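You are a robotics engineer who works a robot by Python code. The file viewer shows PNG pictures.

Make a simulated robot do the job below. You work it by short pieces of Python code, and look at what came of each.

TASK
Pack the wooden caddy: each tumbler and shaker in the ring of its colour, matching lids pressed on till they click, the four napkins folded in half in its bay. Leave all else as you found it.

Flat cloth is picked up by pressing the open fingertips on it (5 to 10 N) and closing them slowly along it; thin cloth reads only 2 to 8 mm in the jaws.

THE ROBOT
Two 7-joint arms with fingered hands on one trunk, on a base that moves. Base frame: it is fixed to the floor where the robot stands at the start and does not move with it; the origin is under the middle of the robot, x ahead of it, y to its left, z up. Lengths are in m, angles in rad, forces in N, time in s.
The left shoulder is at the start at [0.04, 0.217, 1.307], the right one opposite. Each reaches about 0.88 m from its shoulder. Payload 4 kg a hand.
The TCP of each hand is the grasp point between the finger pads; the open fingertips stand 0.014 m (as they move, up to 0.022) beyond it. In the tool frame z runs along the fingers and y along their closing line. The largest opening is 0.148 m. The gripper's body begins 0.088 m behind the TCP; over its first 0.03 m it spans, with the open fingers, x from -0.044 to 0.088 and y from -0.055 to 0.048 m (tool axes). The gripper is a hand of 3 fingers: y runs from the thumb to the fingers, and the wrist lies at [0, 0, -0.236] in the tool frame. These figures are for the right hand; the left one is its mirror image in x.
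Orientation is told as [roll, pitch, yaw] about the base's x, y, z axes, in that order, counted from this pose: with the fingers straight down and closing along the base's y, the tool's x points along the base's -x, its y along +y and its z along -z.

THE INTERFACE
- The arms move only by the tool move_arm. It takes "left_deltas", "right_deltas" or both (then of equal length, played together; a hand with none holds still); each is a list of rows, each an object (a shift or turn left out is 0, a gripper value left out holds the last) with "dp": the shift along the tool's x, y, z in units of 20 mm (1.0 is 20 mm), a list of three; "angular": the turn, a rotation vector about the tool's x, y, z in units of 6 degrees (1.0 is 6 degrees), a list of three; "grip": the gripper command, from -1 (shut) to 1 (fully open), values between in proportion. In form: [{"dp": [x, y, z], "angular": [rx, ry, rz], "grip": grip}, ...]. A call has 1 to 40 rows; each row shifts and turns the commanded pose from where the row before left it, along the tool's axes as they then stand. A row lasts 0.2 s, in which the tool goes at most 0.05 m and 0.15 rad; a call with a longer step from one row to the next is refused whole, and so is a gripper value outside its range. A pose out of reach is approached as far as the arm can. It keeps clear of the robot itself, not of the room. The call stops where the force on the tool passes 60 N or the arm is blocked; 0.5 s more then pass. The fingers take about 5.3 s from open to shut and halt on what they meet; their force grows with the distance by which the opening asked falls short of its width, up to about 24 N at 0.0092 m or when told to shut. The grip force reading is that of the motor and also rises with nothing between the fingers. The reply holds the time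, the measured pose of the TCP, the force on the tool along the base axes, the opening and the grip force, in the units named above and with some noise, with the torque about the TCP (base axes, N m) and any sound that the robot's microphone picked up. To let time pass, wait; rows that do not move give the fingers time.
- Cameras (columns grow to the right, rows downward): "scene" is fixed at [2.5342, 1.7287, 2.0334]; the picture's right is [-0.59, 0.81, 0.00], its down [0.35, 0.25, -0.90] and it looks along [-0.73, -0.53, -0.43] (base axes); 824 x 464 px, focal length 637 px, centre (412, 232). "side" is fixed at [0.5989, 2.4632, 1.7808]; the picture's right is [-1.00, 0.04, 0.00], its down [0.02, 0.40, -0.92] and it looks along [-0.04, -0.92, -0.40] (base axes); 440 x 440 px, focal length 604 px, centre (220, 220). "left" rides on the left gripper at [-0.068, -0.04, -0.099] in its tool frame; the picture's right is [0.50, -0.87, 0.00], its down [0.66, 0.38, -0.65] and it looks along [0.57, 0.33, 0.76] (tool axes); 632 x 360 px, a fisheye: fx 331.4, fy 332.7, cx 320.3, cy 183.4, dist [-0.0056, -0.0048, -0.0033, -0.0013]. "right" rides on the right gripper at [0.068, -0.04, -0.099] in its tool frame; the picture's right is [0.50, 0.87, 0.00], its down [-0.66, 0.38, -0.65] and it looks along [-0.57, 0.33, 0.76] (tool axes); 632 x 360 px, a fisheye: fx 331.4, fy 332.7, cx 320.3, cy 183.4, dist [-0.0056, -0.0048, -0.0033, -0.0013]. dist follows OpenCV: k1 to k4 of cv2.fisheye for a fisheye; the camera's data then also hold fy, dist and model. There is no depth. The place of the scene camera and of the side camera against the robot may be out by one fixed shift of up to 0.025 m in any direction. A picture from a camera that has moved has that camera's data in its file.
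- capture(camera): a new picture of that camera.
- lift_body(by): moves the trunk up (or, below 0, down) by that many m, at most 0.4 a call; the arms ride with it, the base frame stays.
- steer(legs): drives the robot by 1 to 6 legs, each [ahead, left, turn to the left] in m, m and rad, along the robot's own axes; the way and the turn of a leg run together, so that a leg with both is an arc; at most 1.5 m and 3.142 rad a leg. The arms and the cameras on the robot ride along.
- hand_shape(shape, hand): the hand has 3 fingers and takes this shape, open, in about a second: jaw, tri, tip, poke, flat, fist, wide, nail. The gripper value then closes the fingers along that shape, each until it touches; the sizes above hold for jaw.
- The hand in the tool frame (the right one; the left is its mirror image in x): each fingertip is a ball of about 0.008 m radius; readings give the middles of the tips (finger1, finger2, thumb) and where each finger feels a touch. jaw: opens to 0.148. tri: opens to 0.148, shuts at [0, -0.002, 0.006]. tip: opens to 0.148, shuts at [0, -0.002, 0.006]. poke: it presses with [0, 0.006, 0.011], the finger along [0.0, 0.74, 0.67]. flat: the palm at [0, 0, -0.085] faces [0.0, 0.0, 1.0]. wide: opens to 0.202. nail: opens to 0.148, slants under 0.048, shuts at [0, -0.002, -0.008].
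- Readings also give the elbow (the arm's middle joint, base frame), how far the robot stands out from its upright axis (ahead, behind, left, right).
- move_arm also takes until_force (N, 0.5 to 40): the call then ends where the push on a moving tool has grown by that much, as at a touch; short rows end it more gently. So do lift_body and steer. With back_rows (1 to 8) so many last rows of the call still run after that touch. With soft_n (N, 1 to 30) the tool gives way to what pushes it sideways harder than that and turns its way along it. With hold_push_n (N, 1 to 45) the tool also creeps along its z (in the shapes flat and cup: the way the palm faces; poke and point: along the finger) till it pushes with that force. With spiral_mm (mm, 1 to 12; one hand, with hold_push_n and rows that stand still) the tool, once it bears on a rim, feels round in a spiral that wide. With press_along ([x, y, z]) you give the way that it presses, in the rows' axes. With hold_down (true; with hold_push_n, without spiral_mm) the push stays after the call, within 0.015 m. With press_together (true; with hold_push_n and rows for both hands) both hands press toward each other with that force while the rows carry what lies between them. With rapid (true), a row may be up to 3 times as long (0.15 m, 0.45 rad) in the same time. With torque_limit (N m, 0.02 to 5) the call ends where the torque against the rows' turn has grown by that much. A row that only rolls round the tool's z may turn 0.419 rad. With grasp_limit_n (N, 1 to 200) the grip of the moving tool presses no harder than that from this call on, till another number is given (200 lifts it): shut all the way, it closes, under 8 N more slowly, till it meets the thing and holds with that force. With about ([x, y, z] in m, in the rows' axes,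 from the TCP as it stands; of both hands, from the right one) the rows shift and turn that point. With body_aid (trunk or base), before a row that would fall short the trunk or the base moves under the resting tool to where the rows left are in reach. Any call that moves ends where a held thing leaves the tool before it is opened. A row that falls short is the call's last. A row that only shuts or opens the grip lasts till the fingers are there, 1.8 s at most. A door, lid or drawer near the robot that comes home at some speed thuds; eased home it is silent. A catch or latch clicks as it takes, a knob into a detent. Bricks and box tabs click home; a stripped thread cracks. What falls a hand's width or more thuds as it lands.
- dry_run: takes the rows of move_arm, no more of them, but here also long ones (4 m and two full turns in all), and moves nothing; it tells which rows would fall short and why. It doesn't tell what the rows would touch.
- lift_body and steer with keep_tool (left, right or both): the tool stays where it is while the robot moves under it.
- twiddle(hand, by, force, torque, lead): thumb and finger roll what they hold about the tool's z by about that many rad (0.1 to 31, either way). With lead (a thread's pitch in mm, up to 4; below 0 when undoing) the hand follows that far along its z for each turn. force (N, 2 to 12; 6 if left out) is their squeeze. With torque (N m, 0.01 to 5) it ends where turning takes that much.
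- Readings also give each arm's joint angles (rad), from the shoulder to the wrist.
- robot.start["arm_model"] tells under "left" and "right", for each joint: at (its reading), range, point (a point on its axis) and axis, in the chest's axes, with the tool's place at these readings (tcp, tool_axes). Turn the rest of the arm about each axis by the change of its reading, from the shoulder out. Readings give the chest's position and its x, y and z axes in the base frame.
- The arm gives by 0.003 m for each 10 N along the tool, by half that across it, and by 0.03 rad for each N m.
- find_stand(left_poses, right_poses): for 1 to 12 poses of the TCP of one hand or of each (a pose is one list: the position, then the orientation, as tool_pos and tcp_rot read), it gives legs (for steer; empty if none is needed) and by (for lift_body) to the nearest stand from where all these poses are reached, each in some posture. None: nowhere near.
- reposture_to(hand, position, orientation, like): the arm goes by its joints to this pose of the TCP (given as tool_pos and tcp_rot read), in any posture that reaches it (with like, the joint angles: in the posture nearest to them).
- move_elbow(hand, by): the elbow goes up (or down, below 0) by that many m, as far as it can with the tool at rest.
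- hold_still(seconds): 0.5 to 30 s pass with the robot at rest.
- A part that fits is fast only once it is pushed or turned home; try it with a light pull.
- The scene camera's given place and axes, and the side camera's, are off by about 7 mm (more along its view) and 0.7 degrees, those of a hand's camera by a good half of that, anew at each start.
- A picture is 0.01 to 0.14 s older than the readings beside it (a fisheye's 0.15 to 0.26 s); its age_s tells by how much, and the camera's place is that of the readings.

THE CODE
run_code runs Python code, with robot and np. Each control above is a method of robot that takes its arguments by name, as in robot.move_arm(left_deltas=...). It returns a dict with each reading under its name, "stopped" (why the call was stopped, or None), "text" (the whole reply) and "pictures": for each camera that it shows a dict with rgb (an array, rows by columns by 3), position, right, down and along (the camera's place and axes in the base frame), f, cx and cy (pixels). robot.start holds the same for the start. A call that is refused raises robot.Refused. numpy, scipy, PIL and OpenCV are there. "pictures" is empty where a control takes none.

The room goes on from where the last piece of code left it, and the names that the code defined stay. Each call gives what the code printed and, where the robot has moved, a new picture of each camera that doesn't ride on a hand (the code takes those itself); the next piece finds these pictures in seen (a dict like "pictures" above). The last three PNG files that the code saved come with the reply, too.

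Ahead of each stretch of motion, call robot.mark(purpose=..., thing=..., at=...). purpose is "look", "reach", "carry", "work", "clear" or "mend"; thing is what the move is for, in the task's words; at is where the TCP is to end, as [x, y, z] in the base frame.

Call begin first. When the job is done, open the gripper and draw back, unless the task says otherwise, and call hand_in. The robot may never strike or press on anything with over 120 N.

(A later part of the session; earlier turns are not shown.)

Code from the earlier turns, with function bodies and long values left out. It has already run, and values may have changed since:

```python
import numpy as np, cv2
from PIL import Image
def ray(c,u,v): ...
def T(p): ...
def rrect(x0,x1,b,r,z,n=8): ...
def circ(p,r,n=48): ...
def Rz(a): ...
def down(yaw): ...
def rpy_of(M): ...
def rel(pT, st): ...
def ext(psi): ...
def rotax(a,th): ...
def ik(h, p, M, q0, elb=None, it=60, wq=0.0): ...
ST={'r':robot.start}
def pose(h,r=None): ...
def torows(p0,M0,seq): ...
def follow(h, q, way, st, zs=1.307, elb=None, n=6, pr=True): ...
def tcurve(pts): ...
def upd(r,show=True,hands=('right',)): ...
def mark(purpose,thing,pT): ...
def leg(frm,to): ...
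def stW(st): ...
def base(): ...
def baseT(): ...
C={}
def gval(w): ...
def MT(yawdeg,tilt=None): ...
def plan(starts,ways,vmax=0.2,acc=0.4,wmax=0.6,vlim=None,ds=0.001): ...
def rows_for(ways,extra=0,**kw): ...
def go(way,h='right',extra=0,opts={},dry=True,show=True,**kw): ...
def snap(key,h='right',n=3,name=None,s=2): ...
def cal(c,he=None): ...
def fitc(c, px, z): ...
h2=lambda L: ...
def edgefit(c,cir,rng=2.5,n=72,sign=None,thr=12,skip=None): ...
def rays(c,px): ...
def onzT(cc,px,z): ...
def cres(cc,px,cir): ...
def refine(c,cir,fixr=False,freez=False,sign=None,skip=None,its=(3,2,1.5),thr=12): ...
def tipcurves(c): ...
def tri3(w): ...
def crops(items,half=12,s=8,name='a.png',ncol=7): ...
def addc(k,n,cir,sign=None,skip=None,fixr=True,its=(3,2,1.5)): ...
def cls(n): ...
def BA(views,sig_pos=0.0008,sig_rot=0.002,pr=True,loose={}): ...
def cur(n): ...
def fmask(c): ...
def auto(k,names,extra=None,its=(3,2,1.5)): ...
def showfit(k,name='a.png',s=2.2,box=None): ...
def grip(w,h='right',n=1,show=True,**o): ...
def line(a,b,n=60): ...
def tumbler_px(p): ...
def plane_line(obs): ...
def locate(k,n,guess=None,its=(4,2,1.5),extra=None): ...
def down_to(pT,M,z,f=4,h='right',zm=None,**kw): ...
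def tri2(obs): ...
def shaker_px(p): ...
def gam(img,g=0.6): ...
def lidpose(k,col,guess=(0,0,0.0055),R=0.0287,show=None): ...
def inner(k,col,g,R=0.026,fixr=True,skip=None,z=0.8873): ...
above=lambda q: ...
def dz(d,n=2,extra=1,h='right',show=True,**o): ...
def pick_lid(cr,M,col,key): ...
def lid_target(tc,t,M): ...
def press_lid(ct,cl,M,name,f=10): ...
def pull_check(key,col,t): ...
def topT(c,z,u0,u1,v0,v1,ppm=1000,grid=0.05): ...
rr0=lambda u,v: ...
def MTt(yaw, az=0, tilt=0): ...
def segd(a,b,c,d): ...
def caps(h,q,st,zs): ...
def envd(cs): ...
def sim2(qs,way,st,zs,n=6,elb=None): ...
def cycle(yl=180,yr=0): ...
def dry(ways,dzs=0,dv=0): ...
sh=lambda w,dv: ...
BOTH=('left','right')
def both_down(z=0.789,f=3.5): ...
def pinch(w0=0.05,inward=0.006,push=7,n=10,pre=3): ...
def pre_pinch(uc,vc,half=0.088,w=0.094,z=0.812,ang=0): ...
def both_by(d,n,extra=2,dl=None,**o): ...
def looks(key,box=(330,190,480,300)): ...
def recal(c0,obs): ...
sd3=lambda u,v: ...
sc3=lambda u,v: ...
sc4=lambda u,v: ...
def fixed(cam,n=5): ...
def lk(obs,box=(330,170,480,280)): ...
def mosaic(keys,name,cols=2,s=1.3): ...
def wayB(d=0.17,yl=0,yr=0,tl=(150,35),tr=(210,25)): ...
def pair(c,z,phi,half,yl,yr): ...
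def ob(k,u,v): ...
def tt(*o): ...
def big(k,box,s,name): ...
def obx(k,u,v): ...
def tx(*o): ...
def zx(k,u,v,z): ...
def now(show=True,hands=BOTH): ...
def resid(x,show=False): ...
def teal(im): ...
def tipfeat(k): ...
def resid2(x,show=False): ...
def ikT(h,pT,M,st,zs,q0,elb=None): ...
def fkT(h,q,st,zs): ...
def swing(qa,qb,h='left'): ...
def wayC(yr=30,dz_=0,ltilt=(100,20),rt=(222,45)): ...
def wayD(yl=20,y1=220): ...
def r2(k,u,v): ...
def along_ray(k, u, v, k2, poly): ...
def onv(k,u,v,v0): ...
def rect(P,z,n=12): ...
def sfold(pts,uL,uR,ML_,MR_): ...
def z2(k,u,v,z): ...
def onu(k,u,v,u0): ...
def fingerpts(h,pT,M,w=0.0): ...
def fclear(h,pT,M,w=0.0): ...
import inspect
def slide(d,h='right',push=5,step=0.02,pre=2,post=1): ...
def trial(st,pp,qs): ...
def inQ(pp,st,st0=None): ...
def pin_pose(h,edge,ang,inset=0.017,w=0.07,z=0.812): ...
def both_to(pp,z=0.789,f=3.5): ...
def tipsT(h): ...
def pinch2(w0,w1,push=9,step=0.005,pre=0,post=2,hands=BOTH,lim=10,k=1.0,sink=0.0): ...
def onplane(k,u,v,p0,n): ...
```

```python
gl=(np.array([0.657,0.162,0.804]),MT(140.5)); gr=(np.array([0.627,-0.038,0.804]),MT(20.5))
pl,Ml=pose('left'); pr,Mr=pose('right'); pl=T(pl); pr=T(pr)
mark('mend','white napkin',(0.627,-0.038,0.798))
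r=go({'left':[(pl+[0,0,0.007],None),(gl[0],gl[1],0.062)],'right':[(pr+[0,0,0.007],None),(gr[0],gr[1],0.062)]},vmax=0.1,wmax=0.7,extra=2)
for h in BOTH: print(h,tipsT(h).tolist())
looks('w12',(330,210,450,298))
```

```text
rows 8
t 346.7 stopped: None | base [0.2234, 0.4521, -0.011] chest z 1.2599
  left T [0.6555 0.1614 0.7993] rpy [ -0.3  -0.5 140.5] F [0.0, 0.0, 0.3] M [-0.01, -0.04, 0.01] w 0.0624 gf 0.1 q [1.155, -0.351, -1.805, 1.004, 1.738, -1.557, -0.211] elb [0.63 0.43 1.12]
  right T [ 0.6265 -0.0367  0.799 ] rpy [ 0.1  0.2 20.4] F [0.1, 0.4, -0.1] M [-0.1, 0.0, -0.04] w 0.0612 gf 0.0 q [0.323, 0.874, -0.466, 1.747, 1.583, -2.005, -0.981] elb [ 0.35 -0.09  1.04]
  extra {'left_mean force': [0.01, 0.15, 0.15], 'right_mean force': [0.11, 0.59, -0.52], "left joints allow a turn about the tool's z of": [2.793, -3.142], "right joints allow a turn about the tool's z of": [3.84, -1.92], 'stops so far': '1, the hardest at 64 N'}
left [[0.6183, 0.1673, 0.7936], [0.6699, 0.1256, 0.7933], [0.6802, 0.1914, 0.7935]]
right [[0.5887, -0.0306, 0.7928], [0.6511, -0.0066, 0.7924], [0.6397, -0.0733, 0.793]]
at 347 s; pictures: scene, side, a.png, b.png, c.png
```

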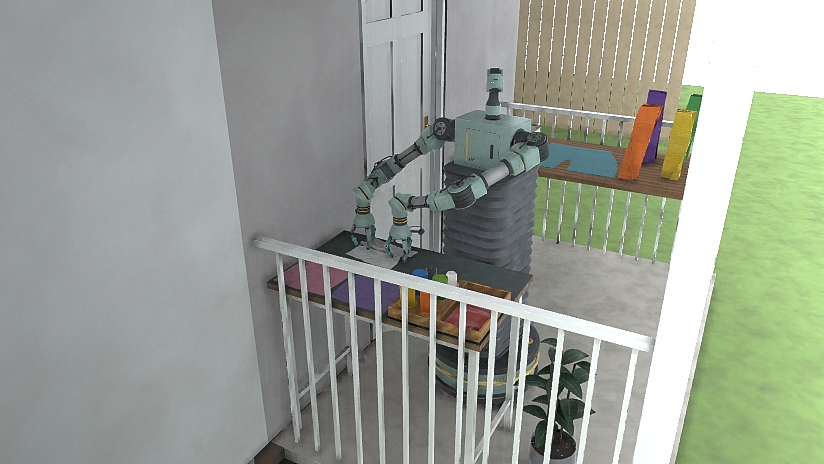

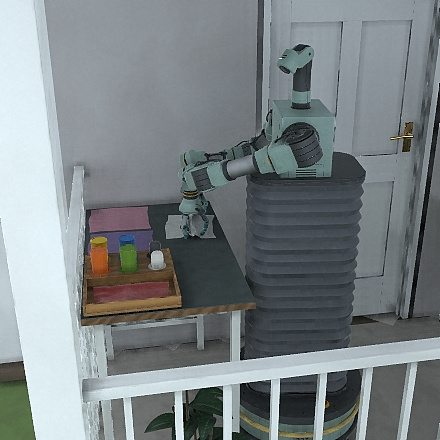

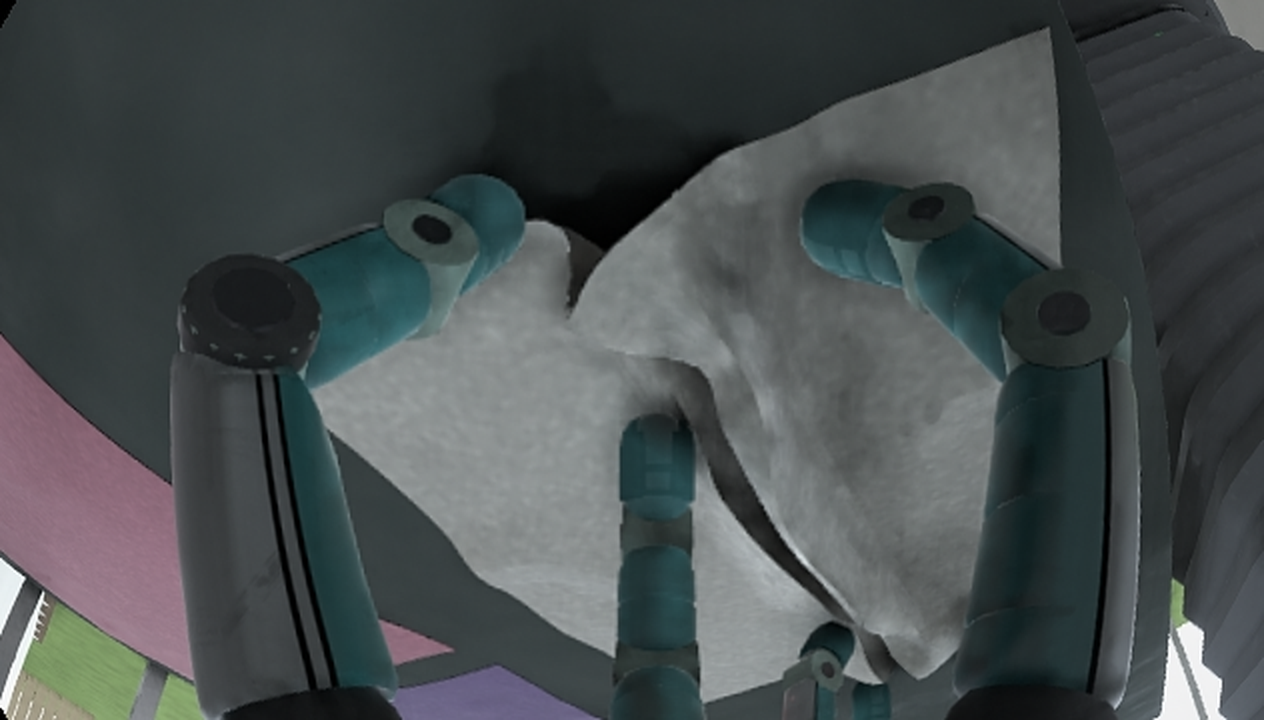

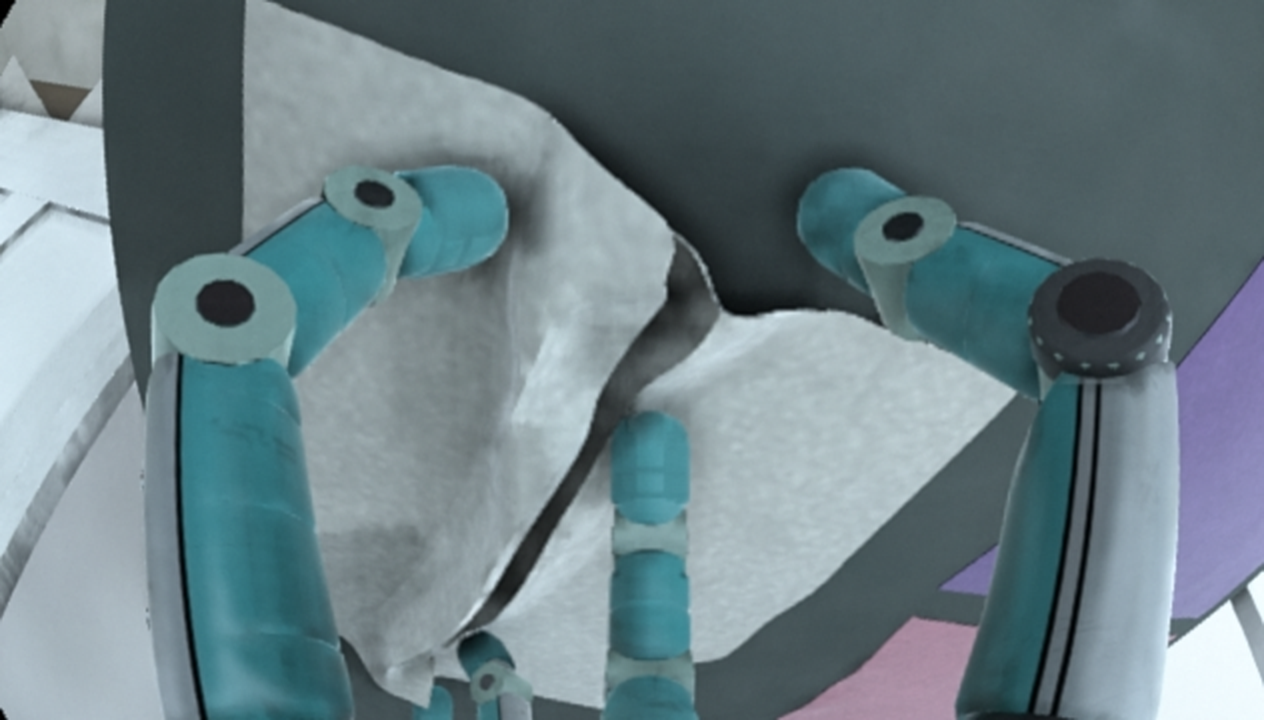

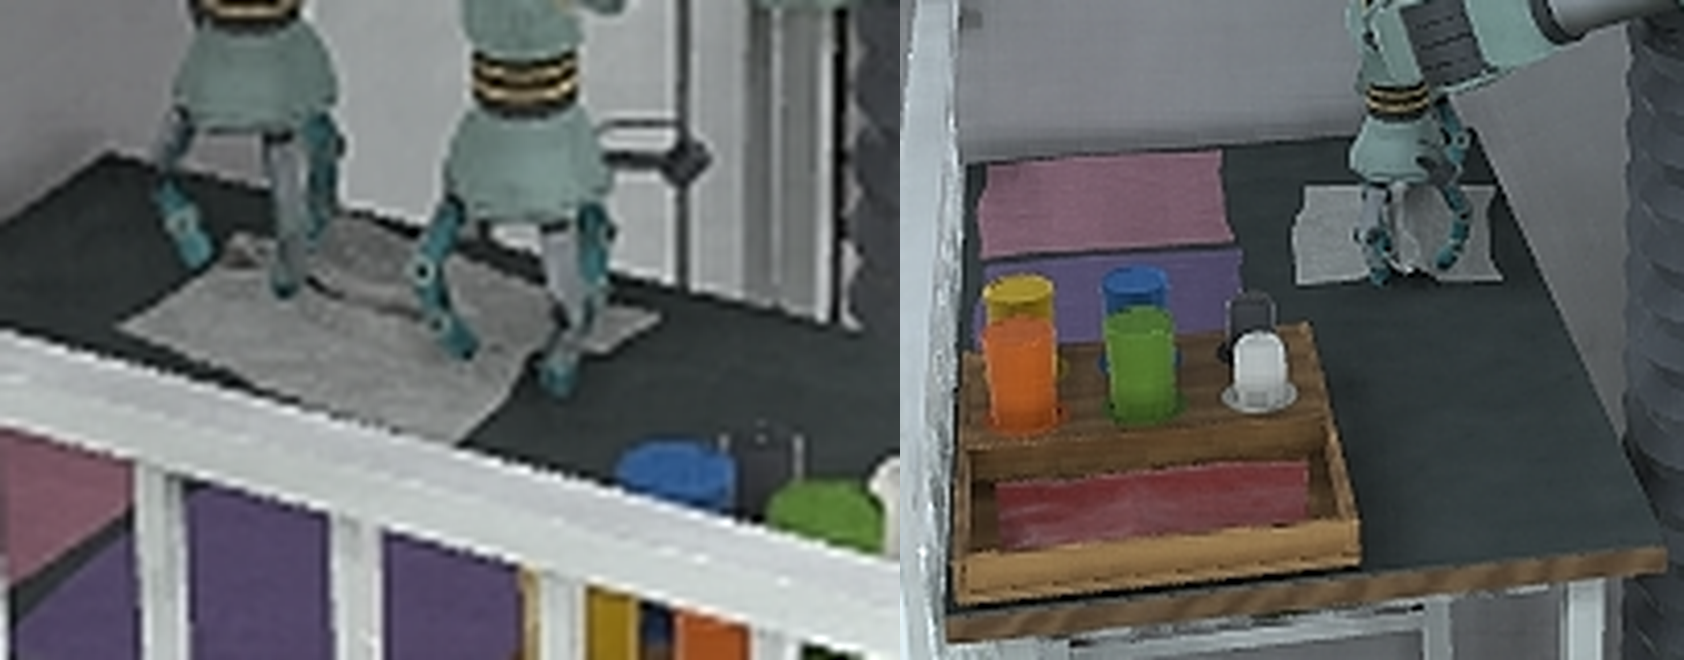

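```python
big('w12r',(240,60,480,360),4,'a.png'); big('w12l',(170,40,440,360),4,'b.png')
C['w12r_']=C['w12r'];C['w12l_']=C['w12l']
big('w12r_',(380,280,490,360),8,'t1.png'); big('w12l_',(160,280,270,360),8,'t2.png')
Image.fromarray(np.hstack([np.array(Image.open('t2.png')),np.array(Image.open('t1.png'))])).save('c.png')
for n in('a.png','b.png','c.png'): Image.open(n).save(n)
print('NR',z2('w12r',1049,28,0.781),'NL',z2('w12l',245,-3,0.781))
```

```text
NR [0.529, -0.037, 0.781] NL [0.562, 0.196, 0.781]
at 347 s; pictures: a.png, b.png, c.png
```

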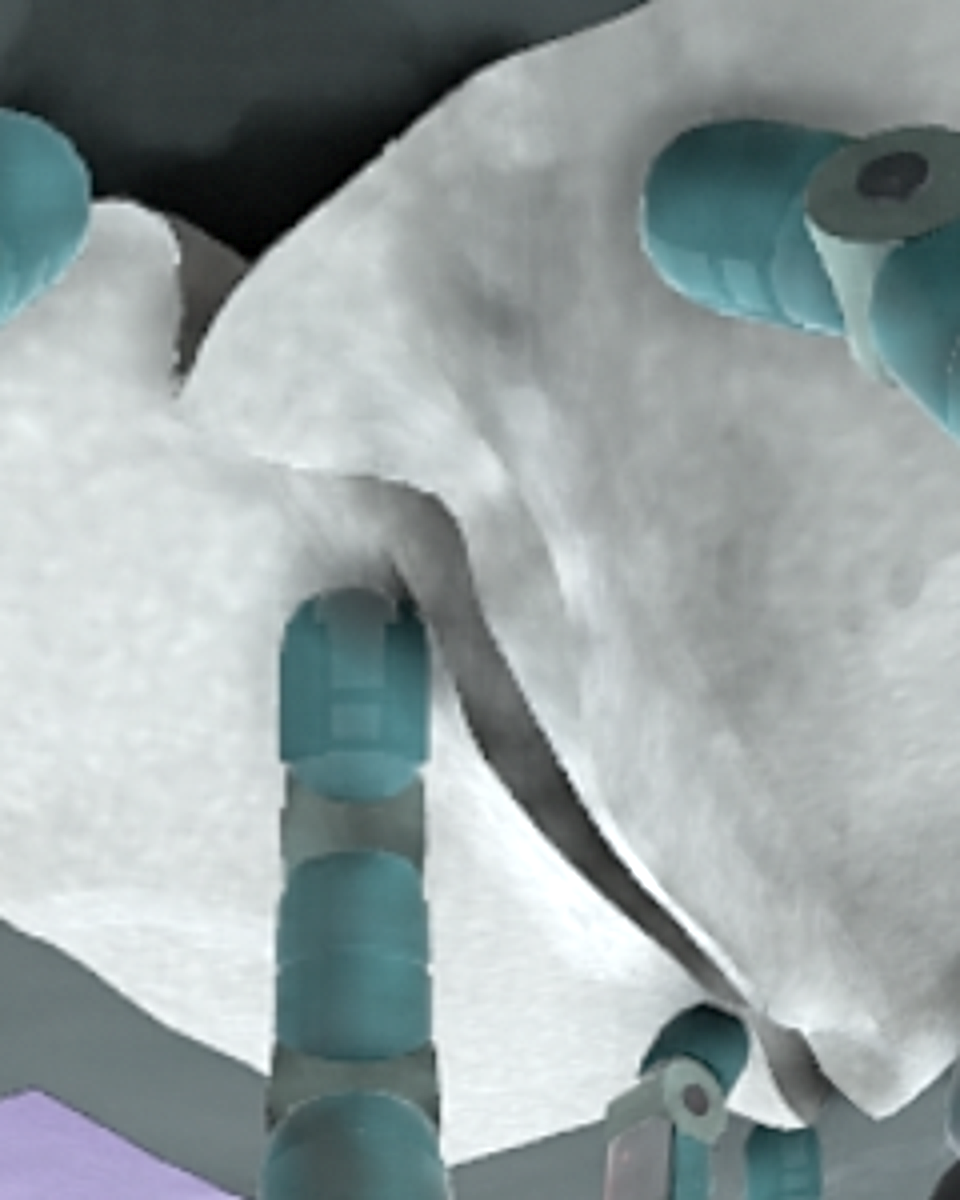

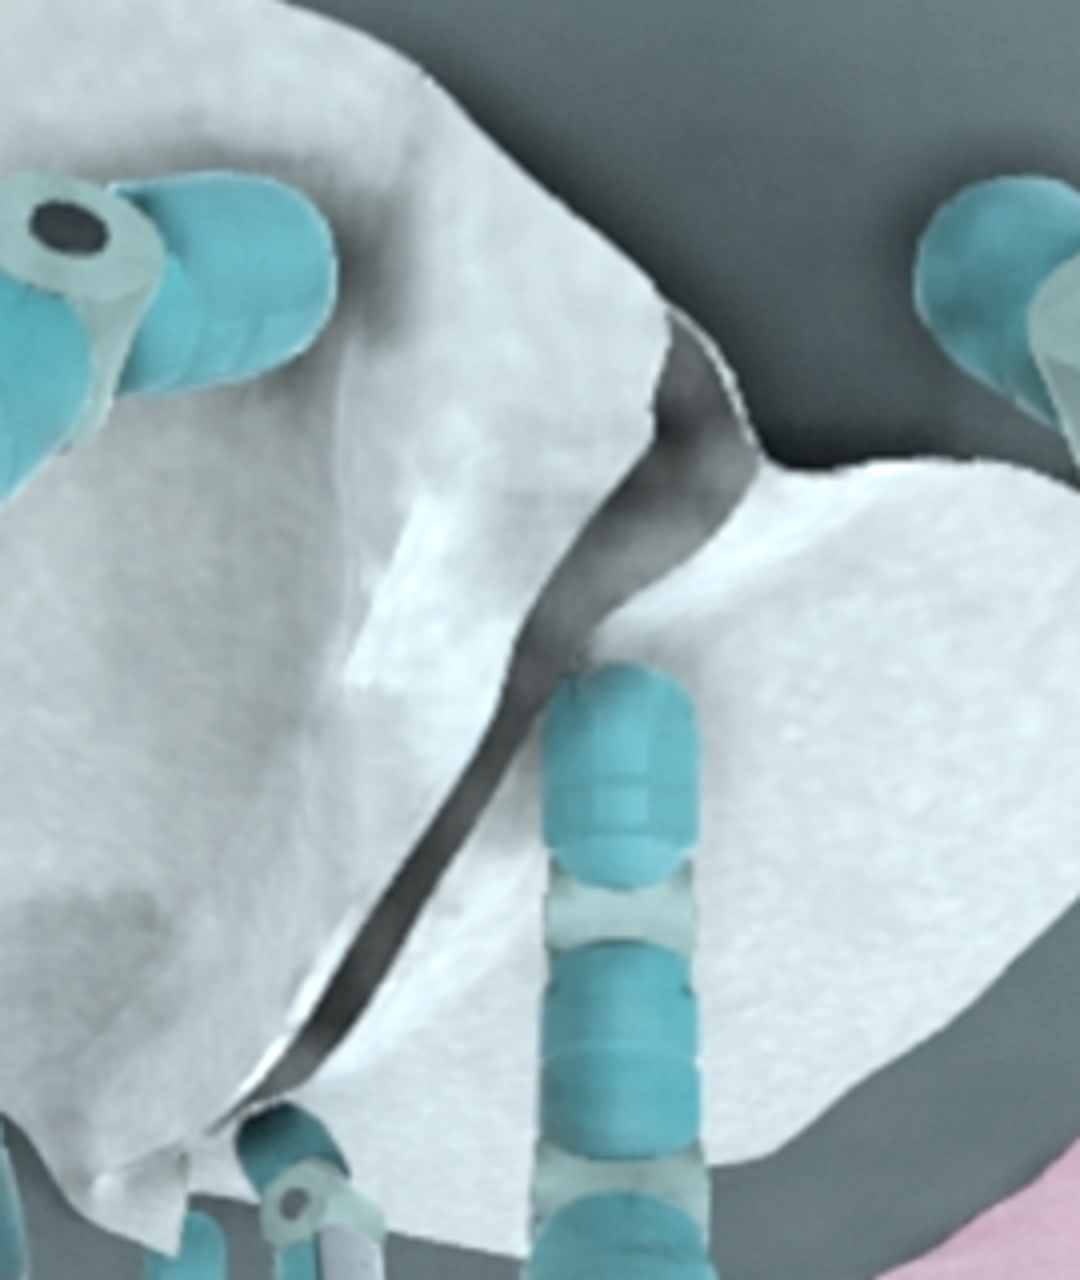

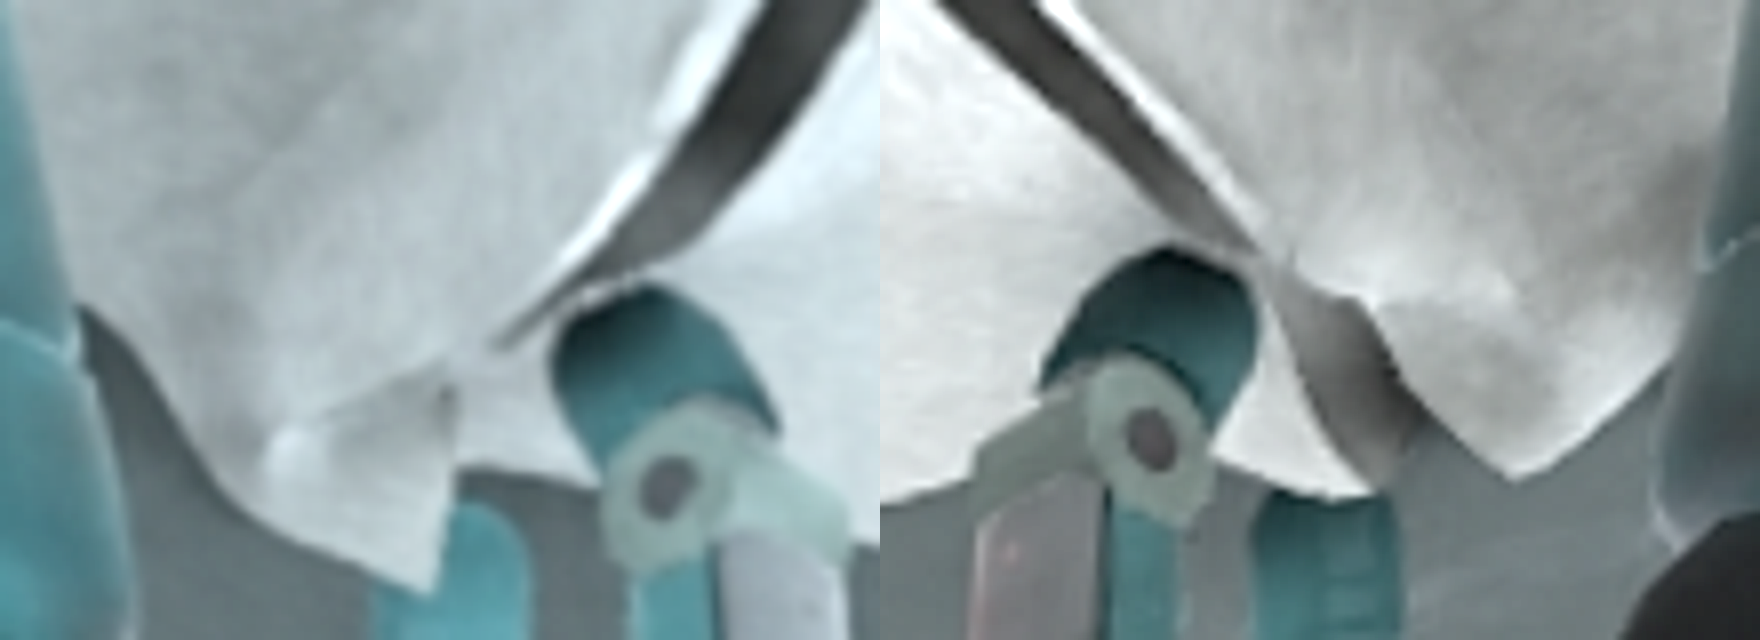

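```python
for p in [(655,430),(668,312),(660,380)]: print('L main',p,tx(('w12r_',635,480),('w12l',*p)))
for p in [(760,460),(800,470),(740,400)]: print('L far',p,tx(('w12r_',505,495),('w12l',*p)))
print('L valley',tx(('w12r_',545,410),('w12l',690,320)))
print('R main',tx(('w12l_',430,597),('w12r',178,405)))
print('R main2',tx(('w12l_',290,450),('w12r',490,480)))
print('R far',tx(('w12l_',470,468),('w12r',150,208)))
print('R knee',tx(('w12l_',230,497),('w12r',300,225)))
a=topT(C['w12r'],0.781,0.48,0.85,-0.15,0.27,2000,0.05); b=topT(C['w12l'],0.781,0.48,0.85,-0.15,0.27,2000,0.05)
Image.fromarray(np.hstack([b,a])).save('c.png')
big('w12d',(150,195,240,255),14,'a.png')
```

```text
L main (655, 430) ([0.654, 0.171, 0.803], 5.1)
L main (668, 312) ([0.654, 0.18, 0.799], 0.5)
L main (660, 380) ([0.654, 0.175, 0.801], 2.7)
L far (760, 460) ([0.666, 0.169, 0.8], 1.6)
L far (800, 470) ([0.668, 0.17, 0.8], 5.4)
L far (740, 400) ([0.665, 0.172, 0.798], 3.6)
L valley ([0.66, 0.174, 0.789], 2.8)
R main ([0.636, -0.052, 0.806], 2.1)
R main2 ([0.62, -0.026, 0.803], 0.5)
R far ([0.636, -0.062, 0.786], 6.3)
R knee ([0.615, -0.057, 0.8], 4.8)
at 347 s; pictures: c.png, a.png
```

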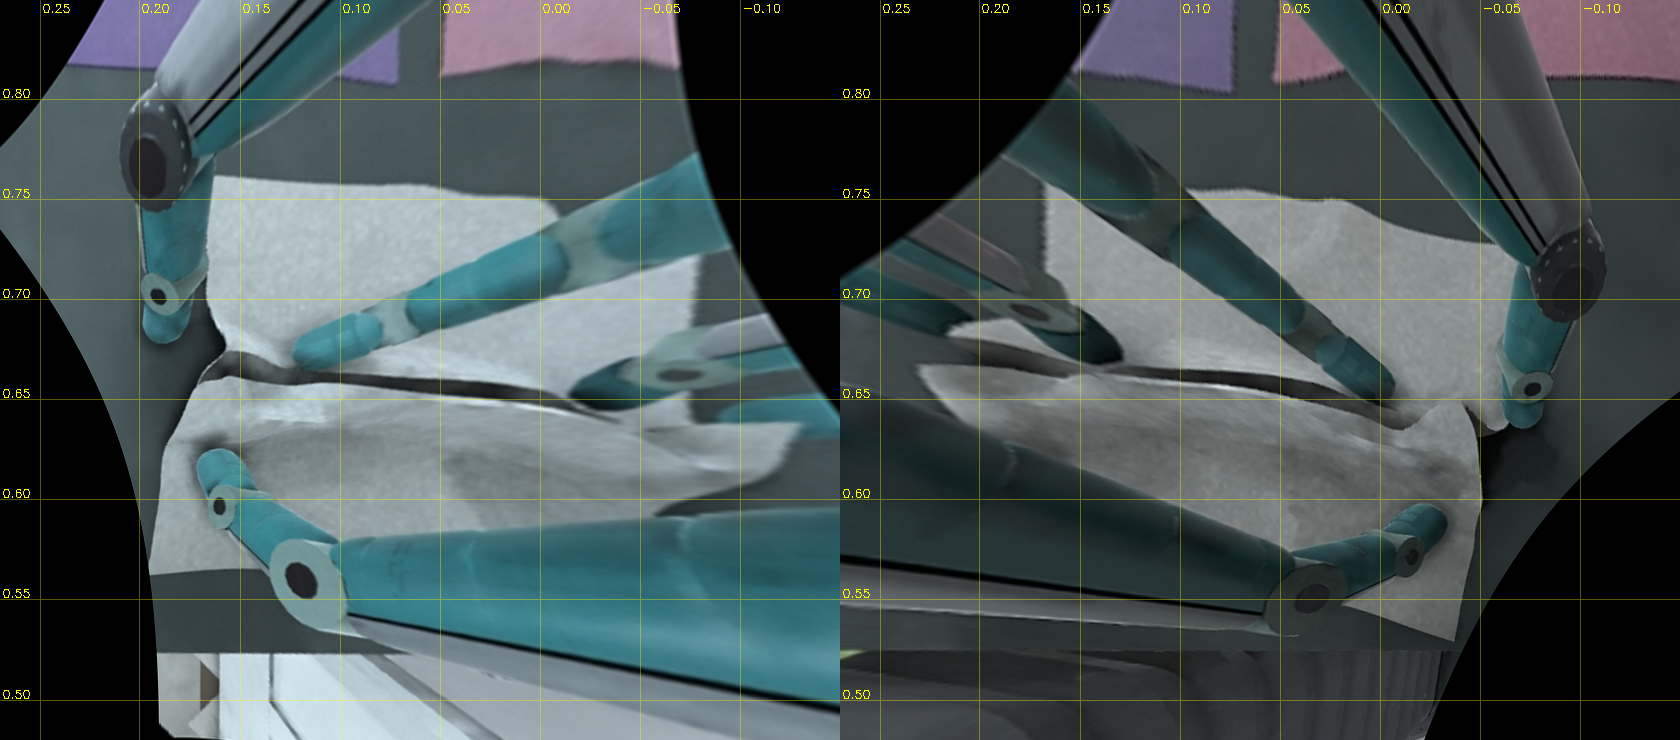

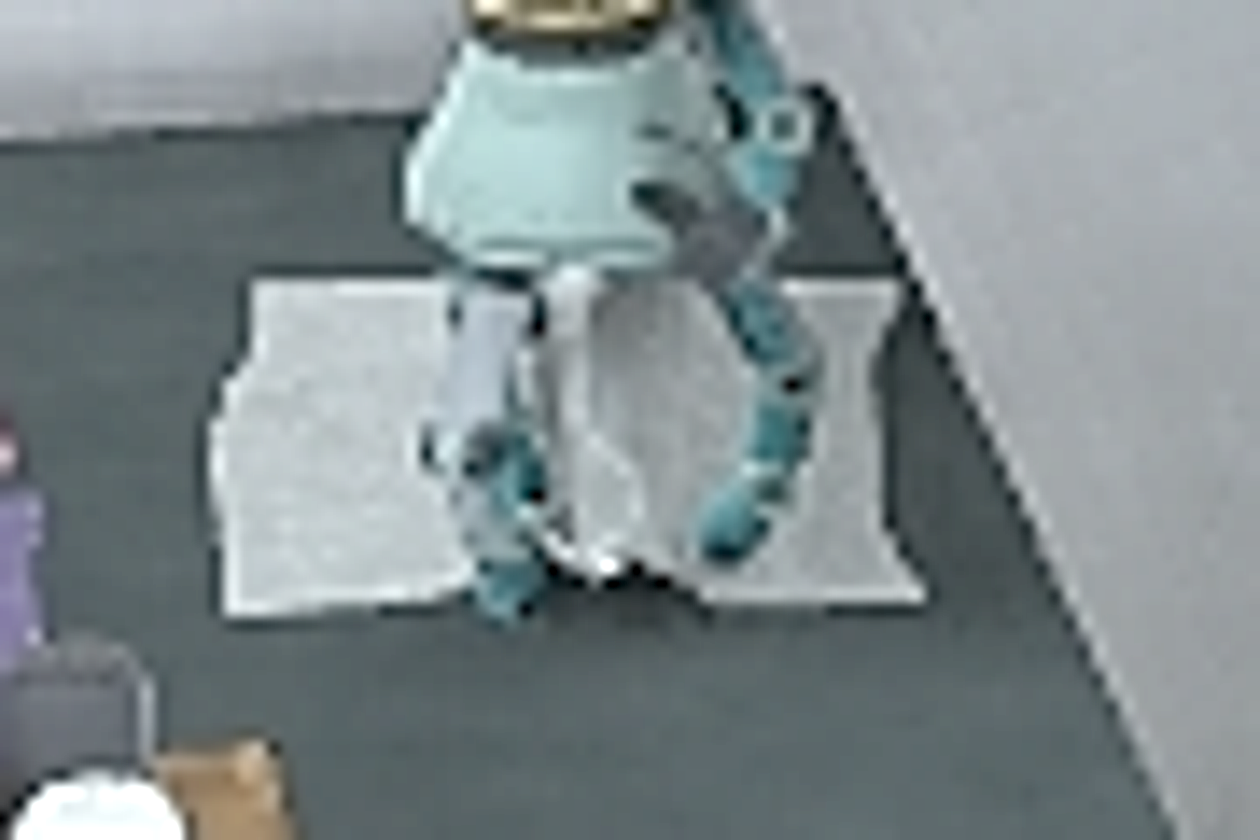

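```python
pp={'left':pin_pose('left',(0.662,0.179),-12,inset=0.017,w=0.093,z=0.806),'right':pin_pose('right',(0.627,-0.0565),-11,inset=0.017,w=0.093,z=0.806)}
print({h:np.round(pp[h][0],4) for h in pp})
mark('mend','white napkin',(*pp['right'][0][:2],0.797))
ways={}
for h in BOTH:
    p=T(pose(h)[0]); ways[h]=[(p+[0.002,0,0.012],None,0.093),(pp[h][0]+[0,0,0.006],pp[h][1],0.093)]
r=go(ways,vmax=0.1,wmax=0.55,extra=2)
looks('w13',(330,210,450,298))
a=topT(C['w13r'],0.781,0.48,0.85,-0.15,0.27,2000,0.05); b=topT(C['w13l'],0.781,0.48,0.85,-0.15,0.27,2000,0.05)
Image.fromarray(np.hstack([b,a])).save('c.png')
for h in BOTH: print(h,tipsT(h).tolist())
```

```text
{'left': array([0.6641, 0.189 , 0.806 ]), 'right': array([ 0.625 , -0.0666,  0.806 ])}
rows 9
t 348.6 stopped: None | base [0.2234, 0.4521, -0.013] chest z 1.2585
  left T [0.6644 0.1888 0.8118] rpy [ -3.2   0.1 167.9] F [0.1, -0.5, 0.2] M [0.07, -0.01, 0.01] w 0.0924 gf 0.0 q [1.222, -0.291, -1.845, 1.122, 1.792, -1.592, 0.34] elb [0.65 0.44 1.13]
  right T [ 0.625  -0.0673  0.8119] rpy [ -3.6  -0.4 -10.9] F [0.3, 1.8, 0.3] M [-0.31, 0.06, -0.04] w 0.0928 gf 0.1 q [0.34, 0.923, -0.469, 1.744, 1.58, -2.023, -0.443] elb [ 0.35 -0.1   1.05]
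  extra {'left_mean force': [-0.25, -0.37, 0.12], 'right_mean force': [-0.18, 1.51, 0.0], "left joints allow a turn about the tool's z of": [3.316, -2.793], "right joints allow a turn about the tool's z of": [3.316, -2.443], 'stops so far': '1, the hardest at 64 N'}
left [[0.6134, 0.172, 0.8041], [0.7048, 0.1528, 0.8047], [0.6753, 0.2421, 0.8085]]
right [[0.5838, -0.0325, 0.8038], [0.6763, -0.05, 0.804], [0.6154, -0.1211, 0.81]]
at 349 s; pictures: scene, side, a.png, b.png, c.png
```

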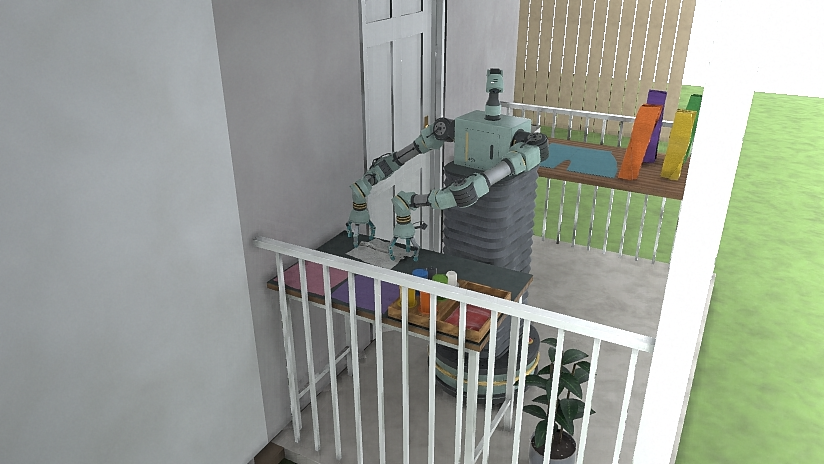

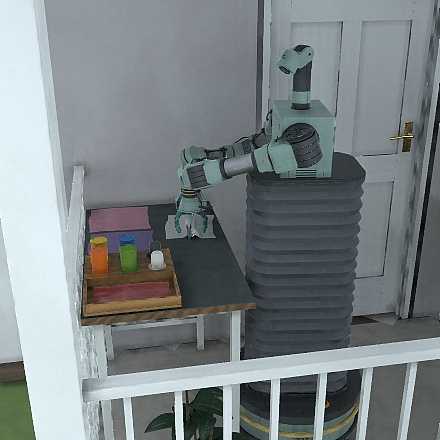

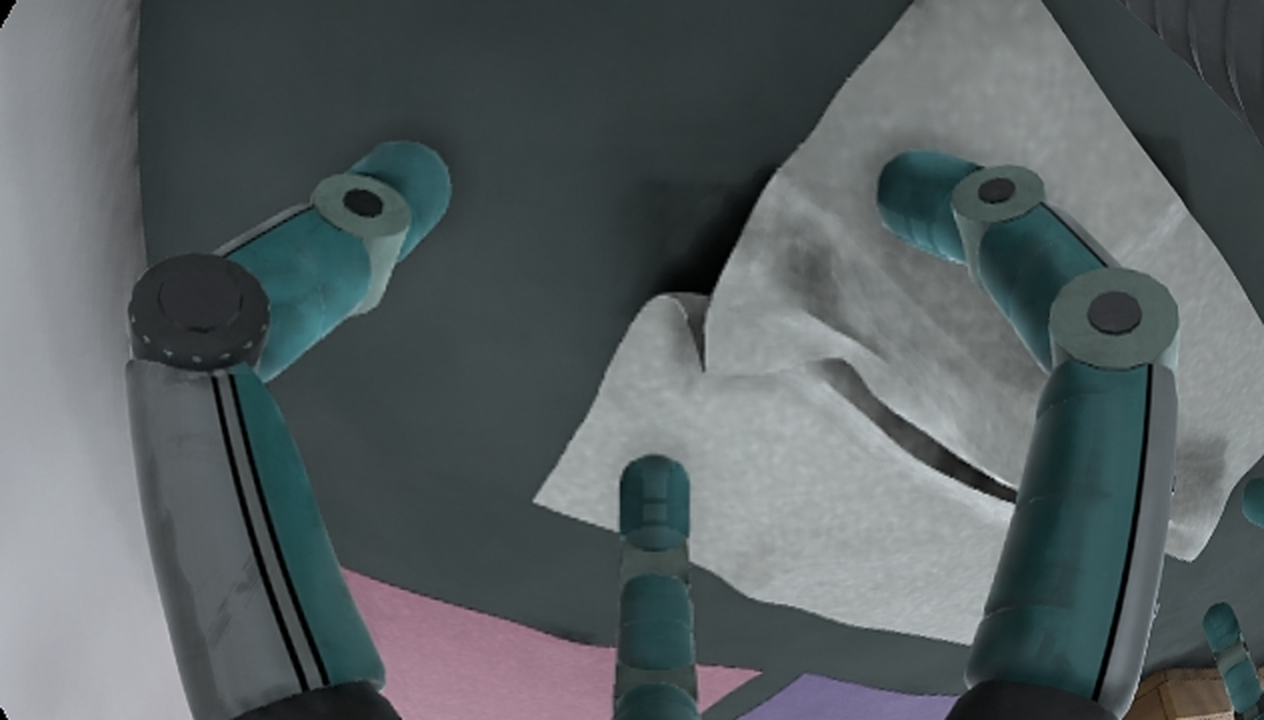

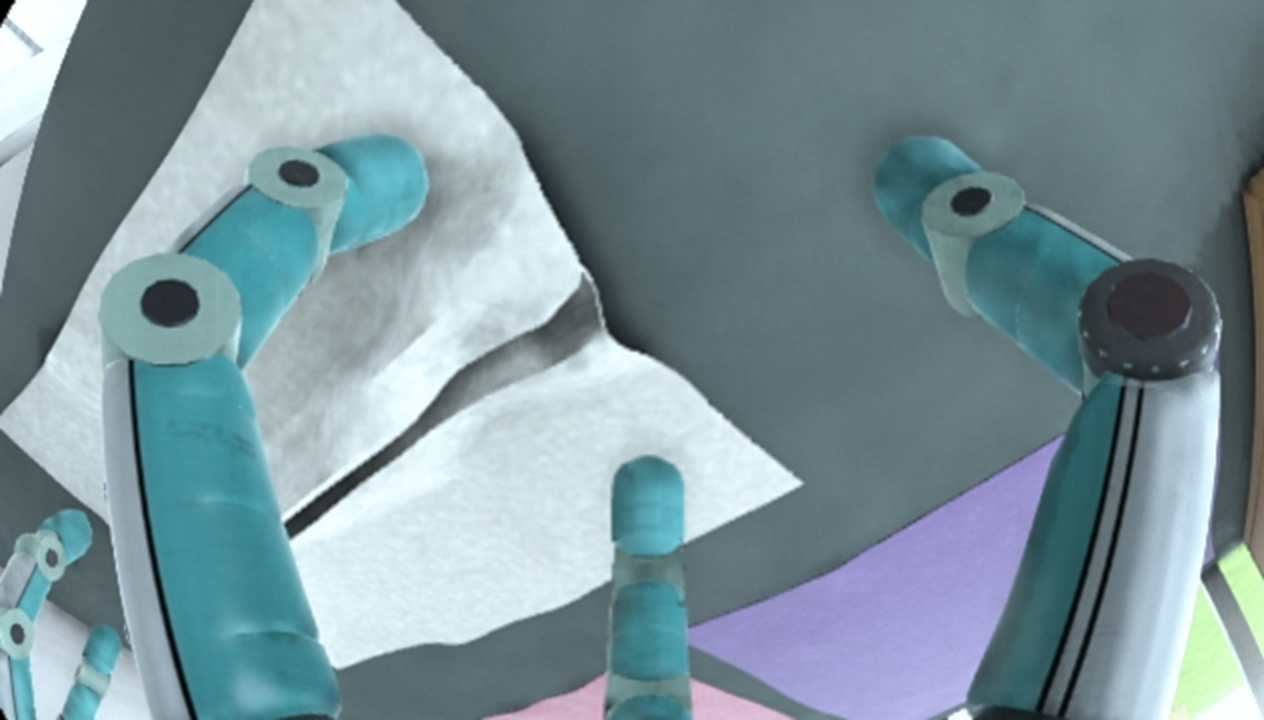

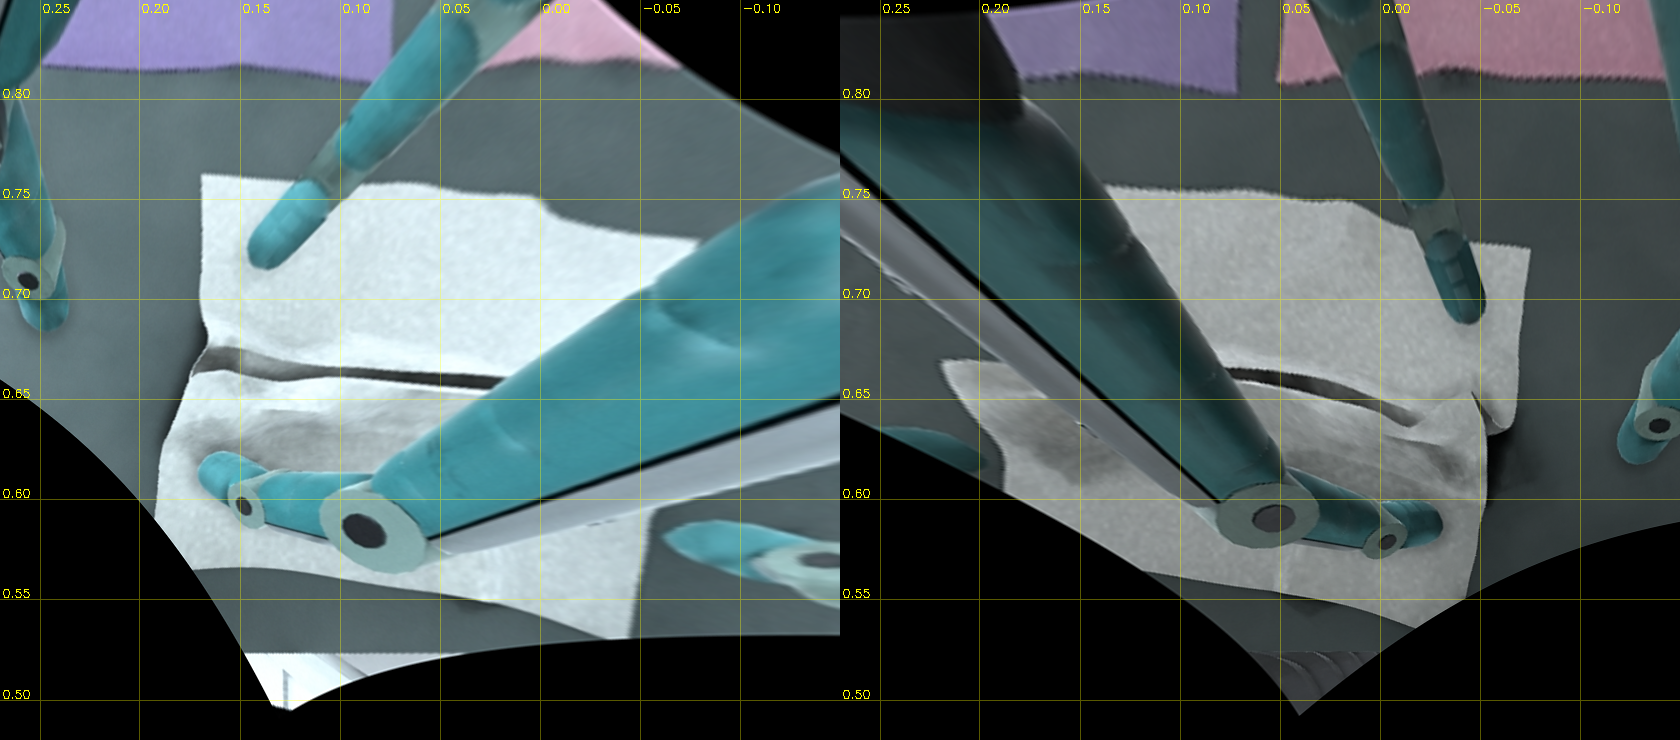

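```python
print({h:np.round(T(pose(h)[0]),4) for h in BOTH}, ST['r']['time'])
mark('mend','white napkin',(0.624,-0.074,0.797))
r=both_down(0.79,3.5)
def spread2(w0,w1,push=7,step=0.005,pre=0,post=2,hands=BOTH,k=1.0):
    n=max(int(round((w1-w0)/step)),1); a={}
    for h in hands:
        M=pose(h)[1]; e=M[:,1]*[1,1,0]; e/=np.linalg.norm(e)
        dr=(w0-w1)/2/n
        d=M.T@(e*k*dr/2)/0.02
        a[h+'_deltas']=[{}]*pre+[{'dp':[float(x) for x in d],'grip':gval(w0+(w1-w0)*(i+1)/n)} for i in range(n)]+[{}]*post
    return upd(robot.move_arm(**a,hold_push_n=push),True,hands)
r=spread2(0.093,0.123,push=7,pre=5,post=3)
for h in BOTH: print(h,tipsT(h).tolist())
def tops(key,u0=0.48,u1=0.85,v0=-0.15,v1=0.27,name='c.png',z=0.781):
    a=topT(C[key+'r'],z,u0,u1,v0,v1,2000,0.05); b=topT(C[key+'l'],z,u0,u1,v0,v1,2000,0.05)
    Image.fromarray(np.hstack([b,a])).save(name)
looks('w14',(330,210,450,298)); tops('w14')
```

```text
{'left': array([0.6644, 0.1888, 0.8118]), 'right': array([ 0.625 , -0.0673,  0.8119])} 348.6
rows 4
t 350.1 stopped: stopped in row 4 (right hand): the force on the tool changed by as much as was asked; the commanded pose now lies on the row's line, as far along as the tool got | base [0.2234, 0.4521, -0.013] chest z 1.2584
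  left T [0.6641 0.189  0.7972] rpy [ -3.1   0.1 167.8] F [-0.5, -0.5, 1.4] M [0.03, -0.09, 0.01] w 0.092 gf 0.0 q [1.189, -0.298, -1.85, 1.086, 1.763, -1.571, 0.311] elb [0.64 0.44 1.12]
  right T [ 0.6258 -0.0669  0.7979] rpy [ -3.5  -0.3 -10.7] F [-0.4, 0.8, 1.0] M [-0.18, -0.05, 0.01] w 0.0928 gf 0.1 q [0.33, 0.902, -0.471, 1.71, 1.538, -1.99, -0.482] elb [ 0.35 -0.1   1.04]
  extra {"left joints allow a turn about the tool's z of": [3.316, -2.793], "right joints allow a turn about the tool's z of": [3.491, -2.443], 'stops so far': '1, the hardest at 64 N', 'stopped in row 4 (right hand)': "the force on the tool changed by as much as was asked; the commanded pose now lies on the row's line, as far along as the tool got"}
t 353.5 stopped: None | base [0.2233, 0.4521, -0.013] chest z 1.2586
  left T [0.6656 0.1954 0.7957] rpy [ -2.6   0.2 168.1] F [-0.3, -0.5, 7.0] M [-0.18, 0.02, 0.11] w 0.1244 gf 0.2 q [1.187, -0.276, -1.848, 1.11, 1.752, -1.56, 0.312] elb [0.65 0.45 1.12]
  right T [ 0.6229 -0.0743  0.7966] rpy [ -3.2  -0.5 -10.8] F [-4.5, 0.5, 9.6] M [0.15, -0.1, 0.01] w 0.1236 gf 0.1 q [0.319, 0.911, -0.457, 1.691, 1.532, -1.96, -0.522] elb [ 0.35 -0.1   1.04]
  extra {'left_mean force': [-0.11, -0.37, 5.36], 'right_mean force': [-2.98, 0.33, 6.49], "left joints allow a turn about the tool's z of": [3.316, -2.793], "right joints allow a turn about the tool's z of": [3.491, -2.443], 'stops so far': '1, the hardest at 64 N'}
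left [[0.5974, 0.1731, 0.7882], [0.7197, 0.1485, 0.7892], [0.6796, 0.2627, 0.7928]]
right [[0.5692, -0.0268, 0.7891], [0.6871, -0.0519, 0.7891], [0.61, -0.1424, 0.7938]]
at 354 s; pictures: scene, side, a.png, b.png, c.png
```

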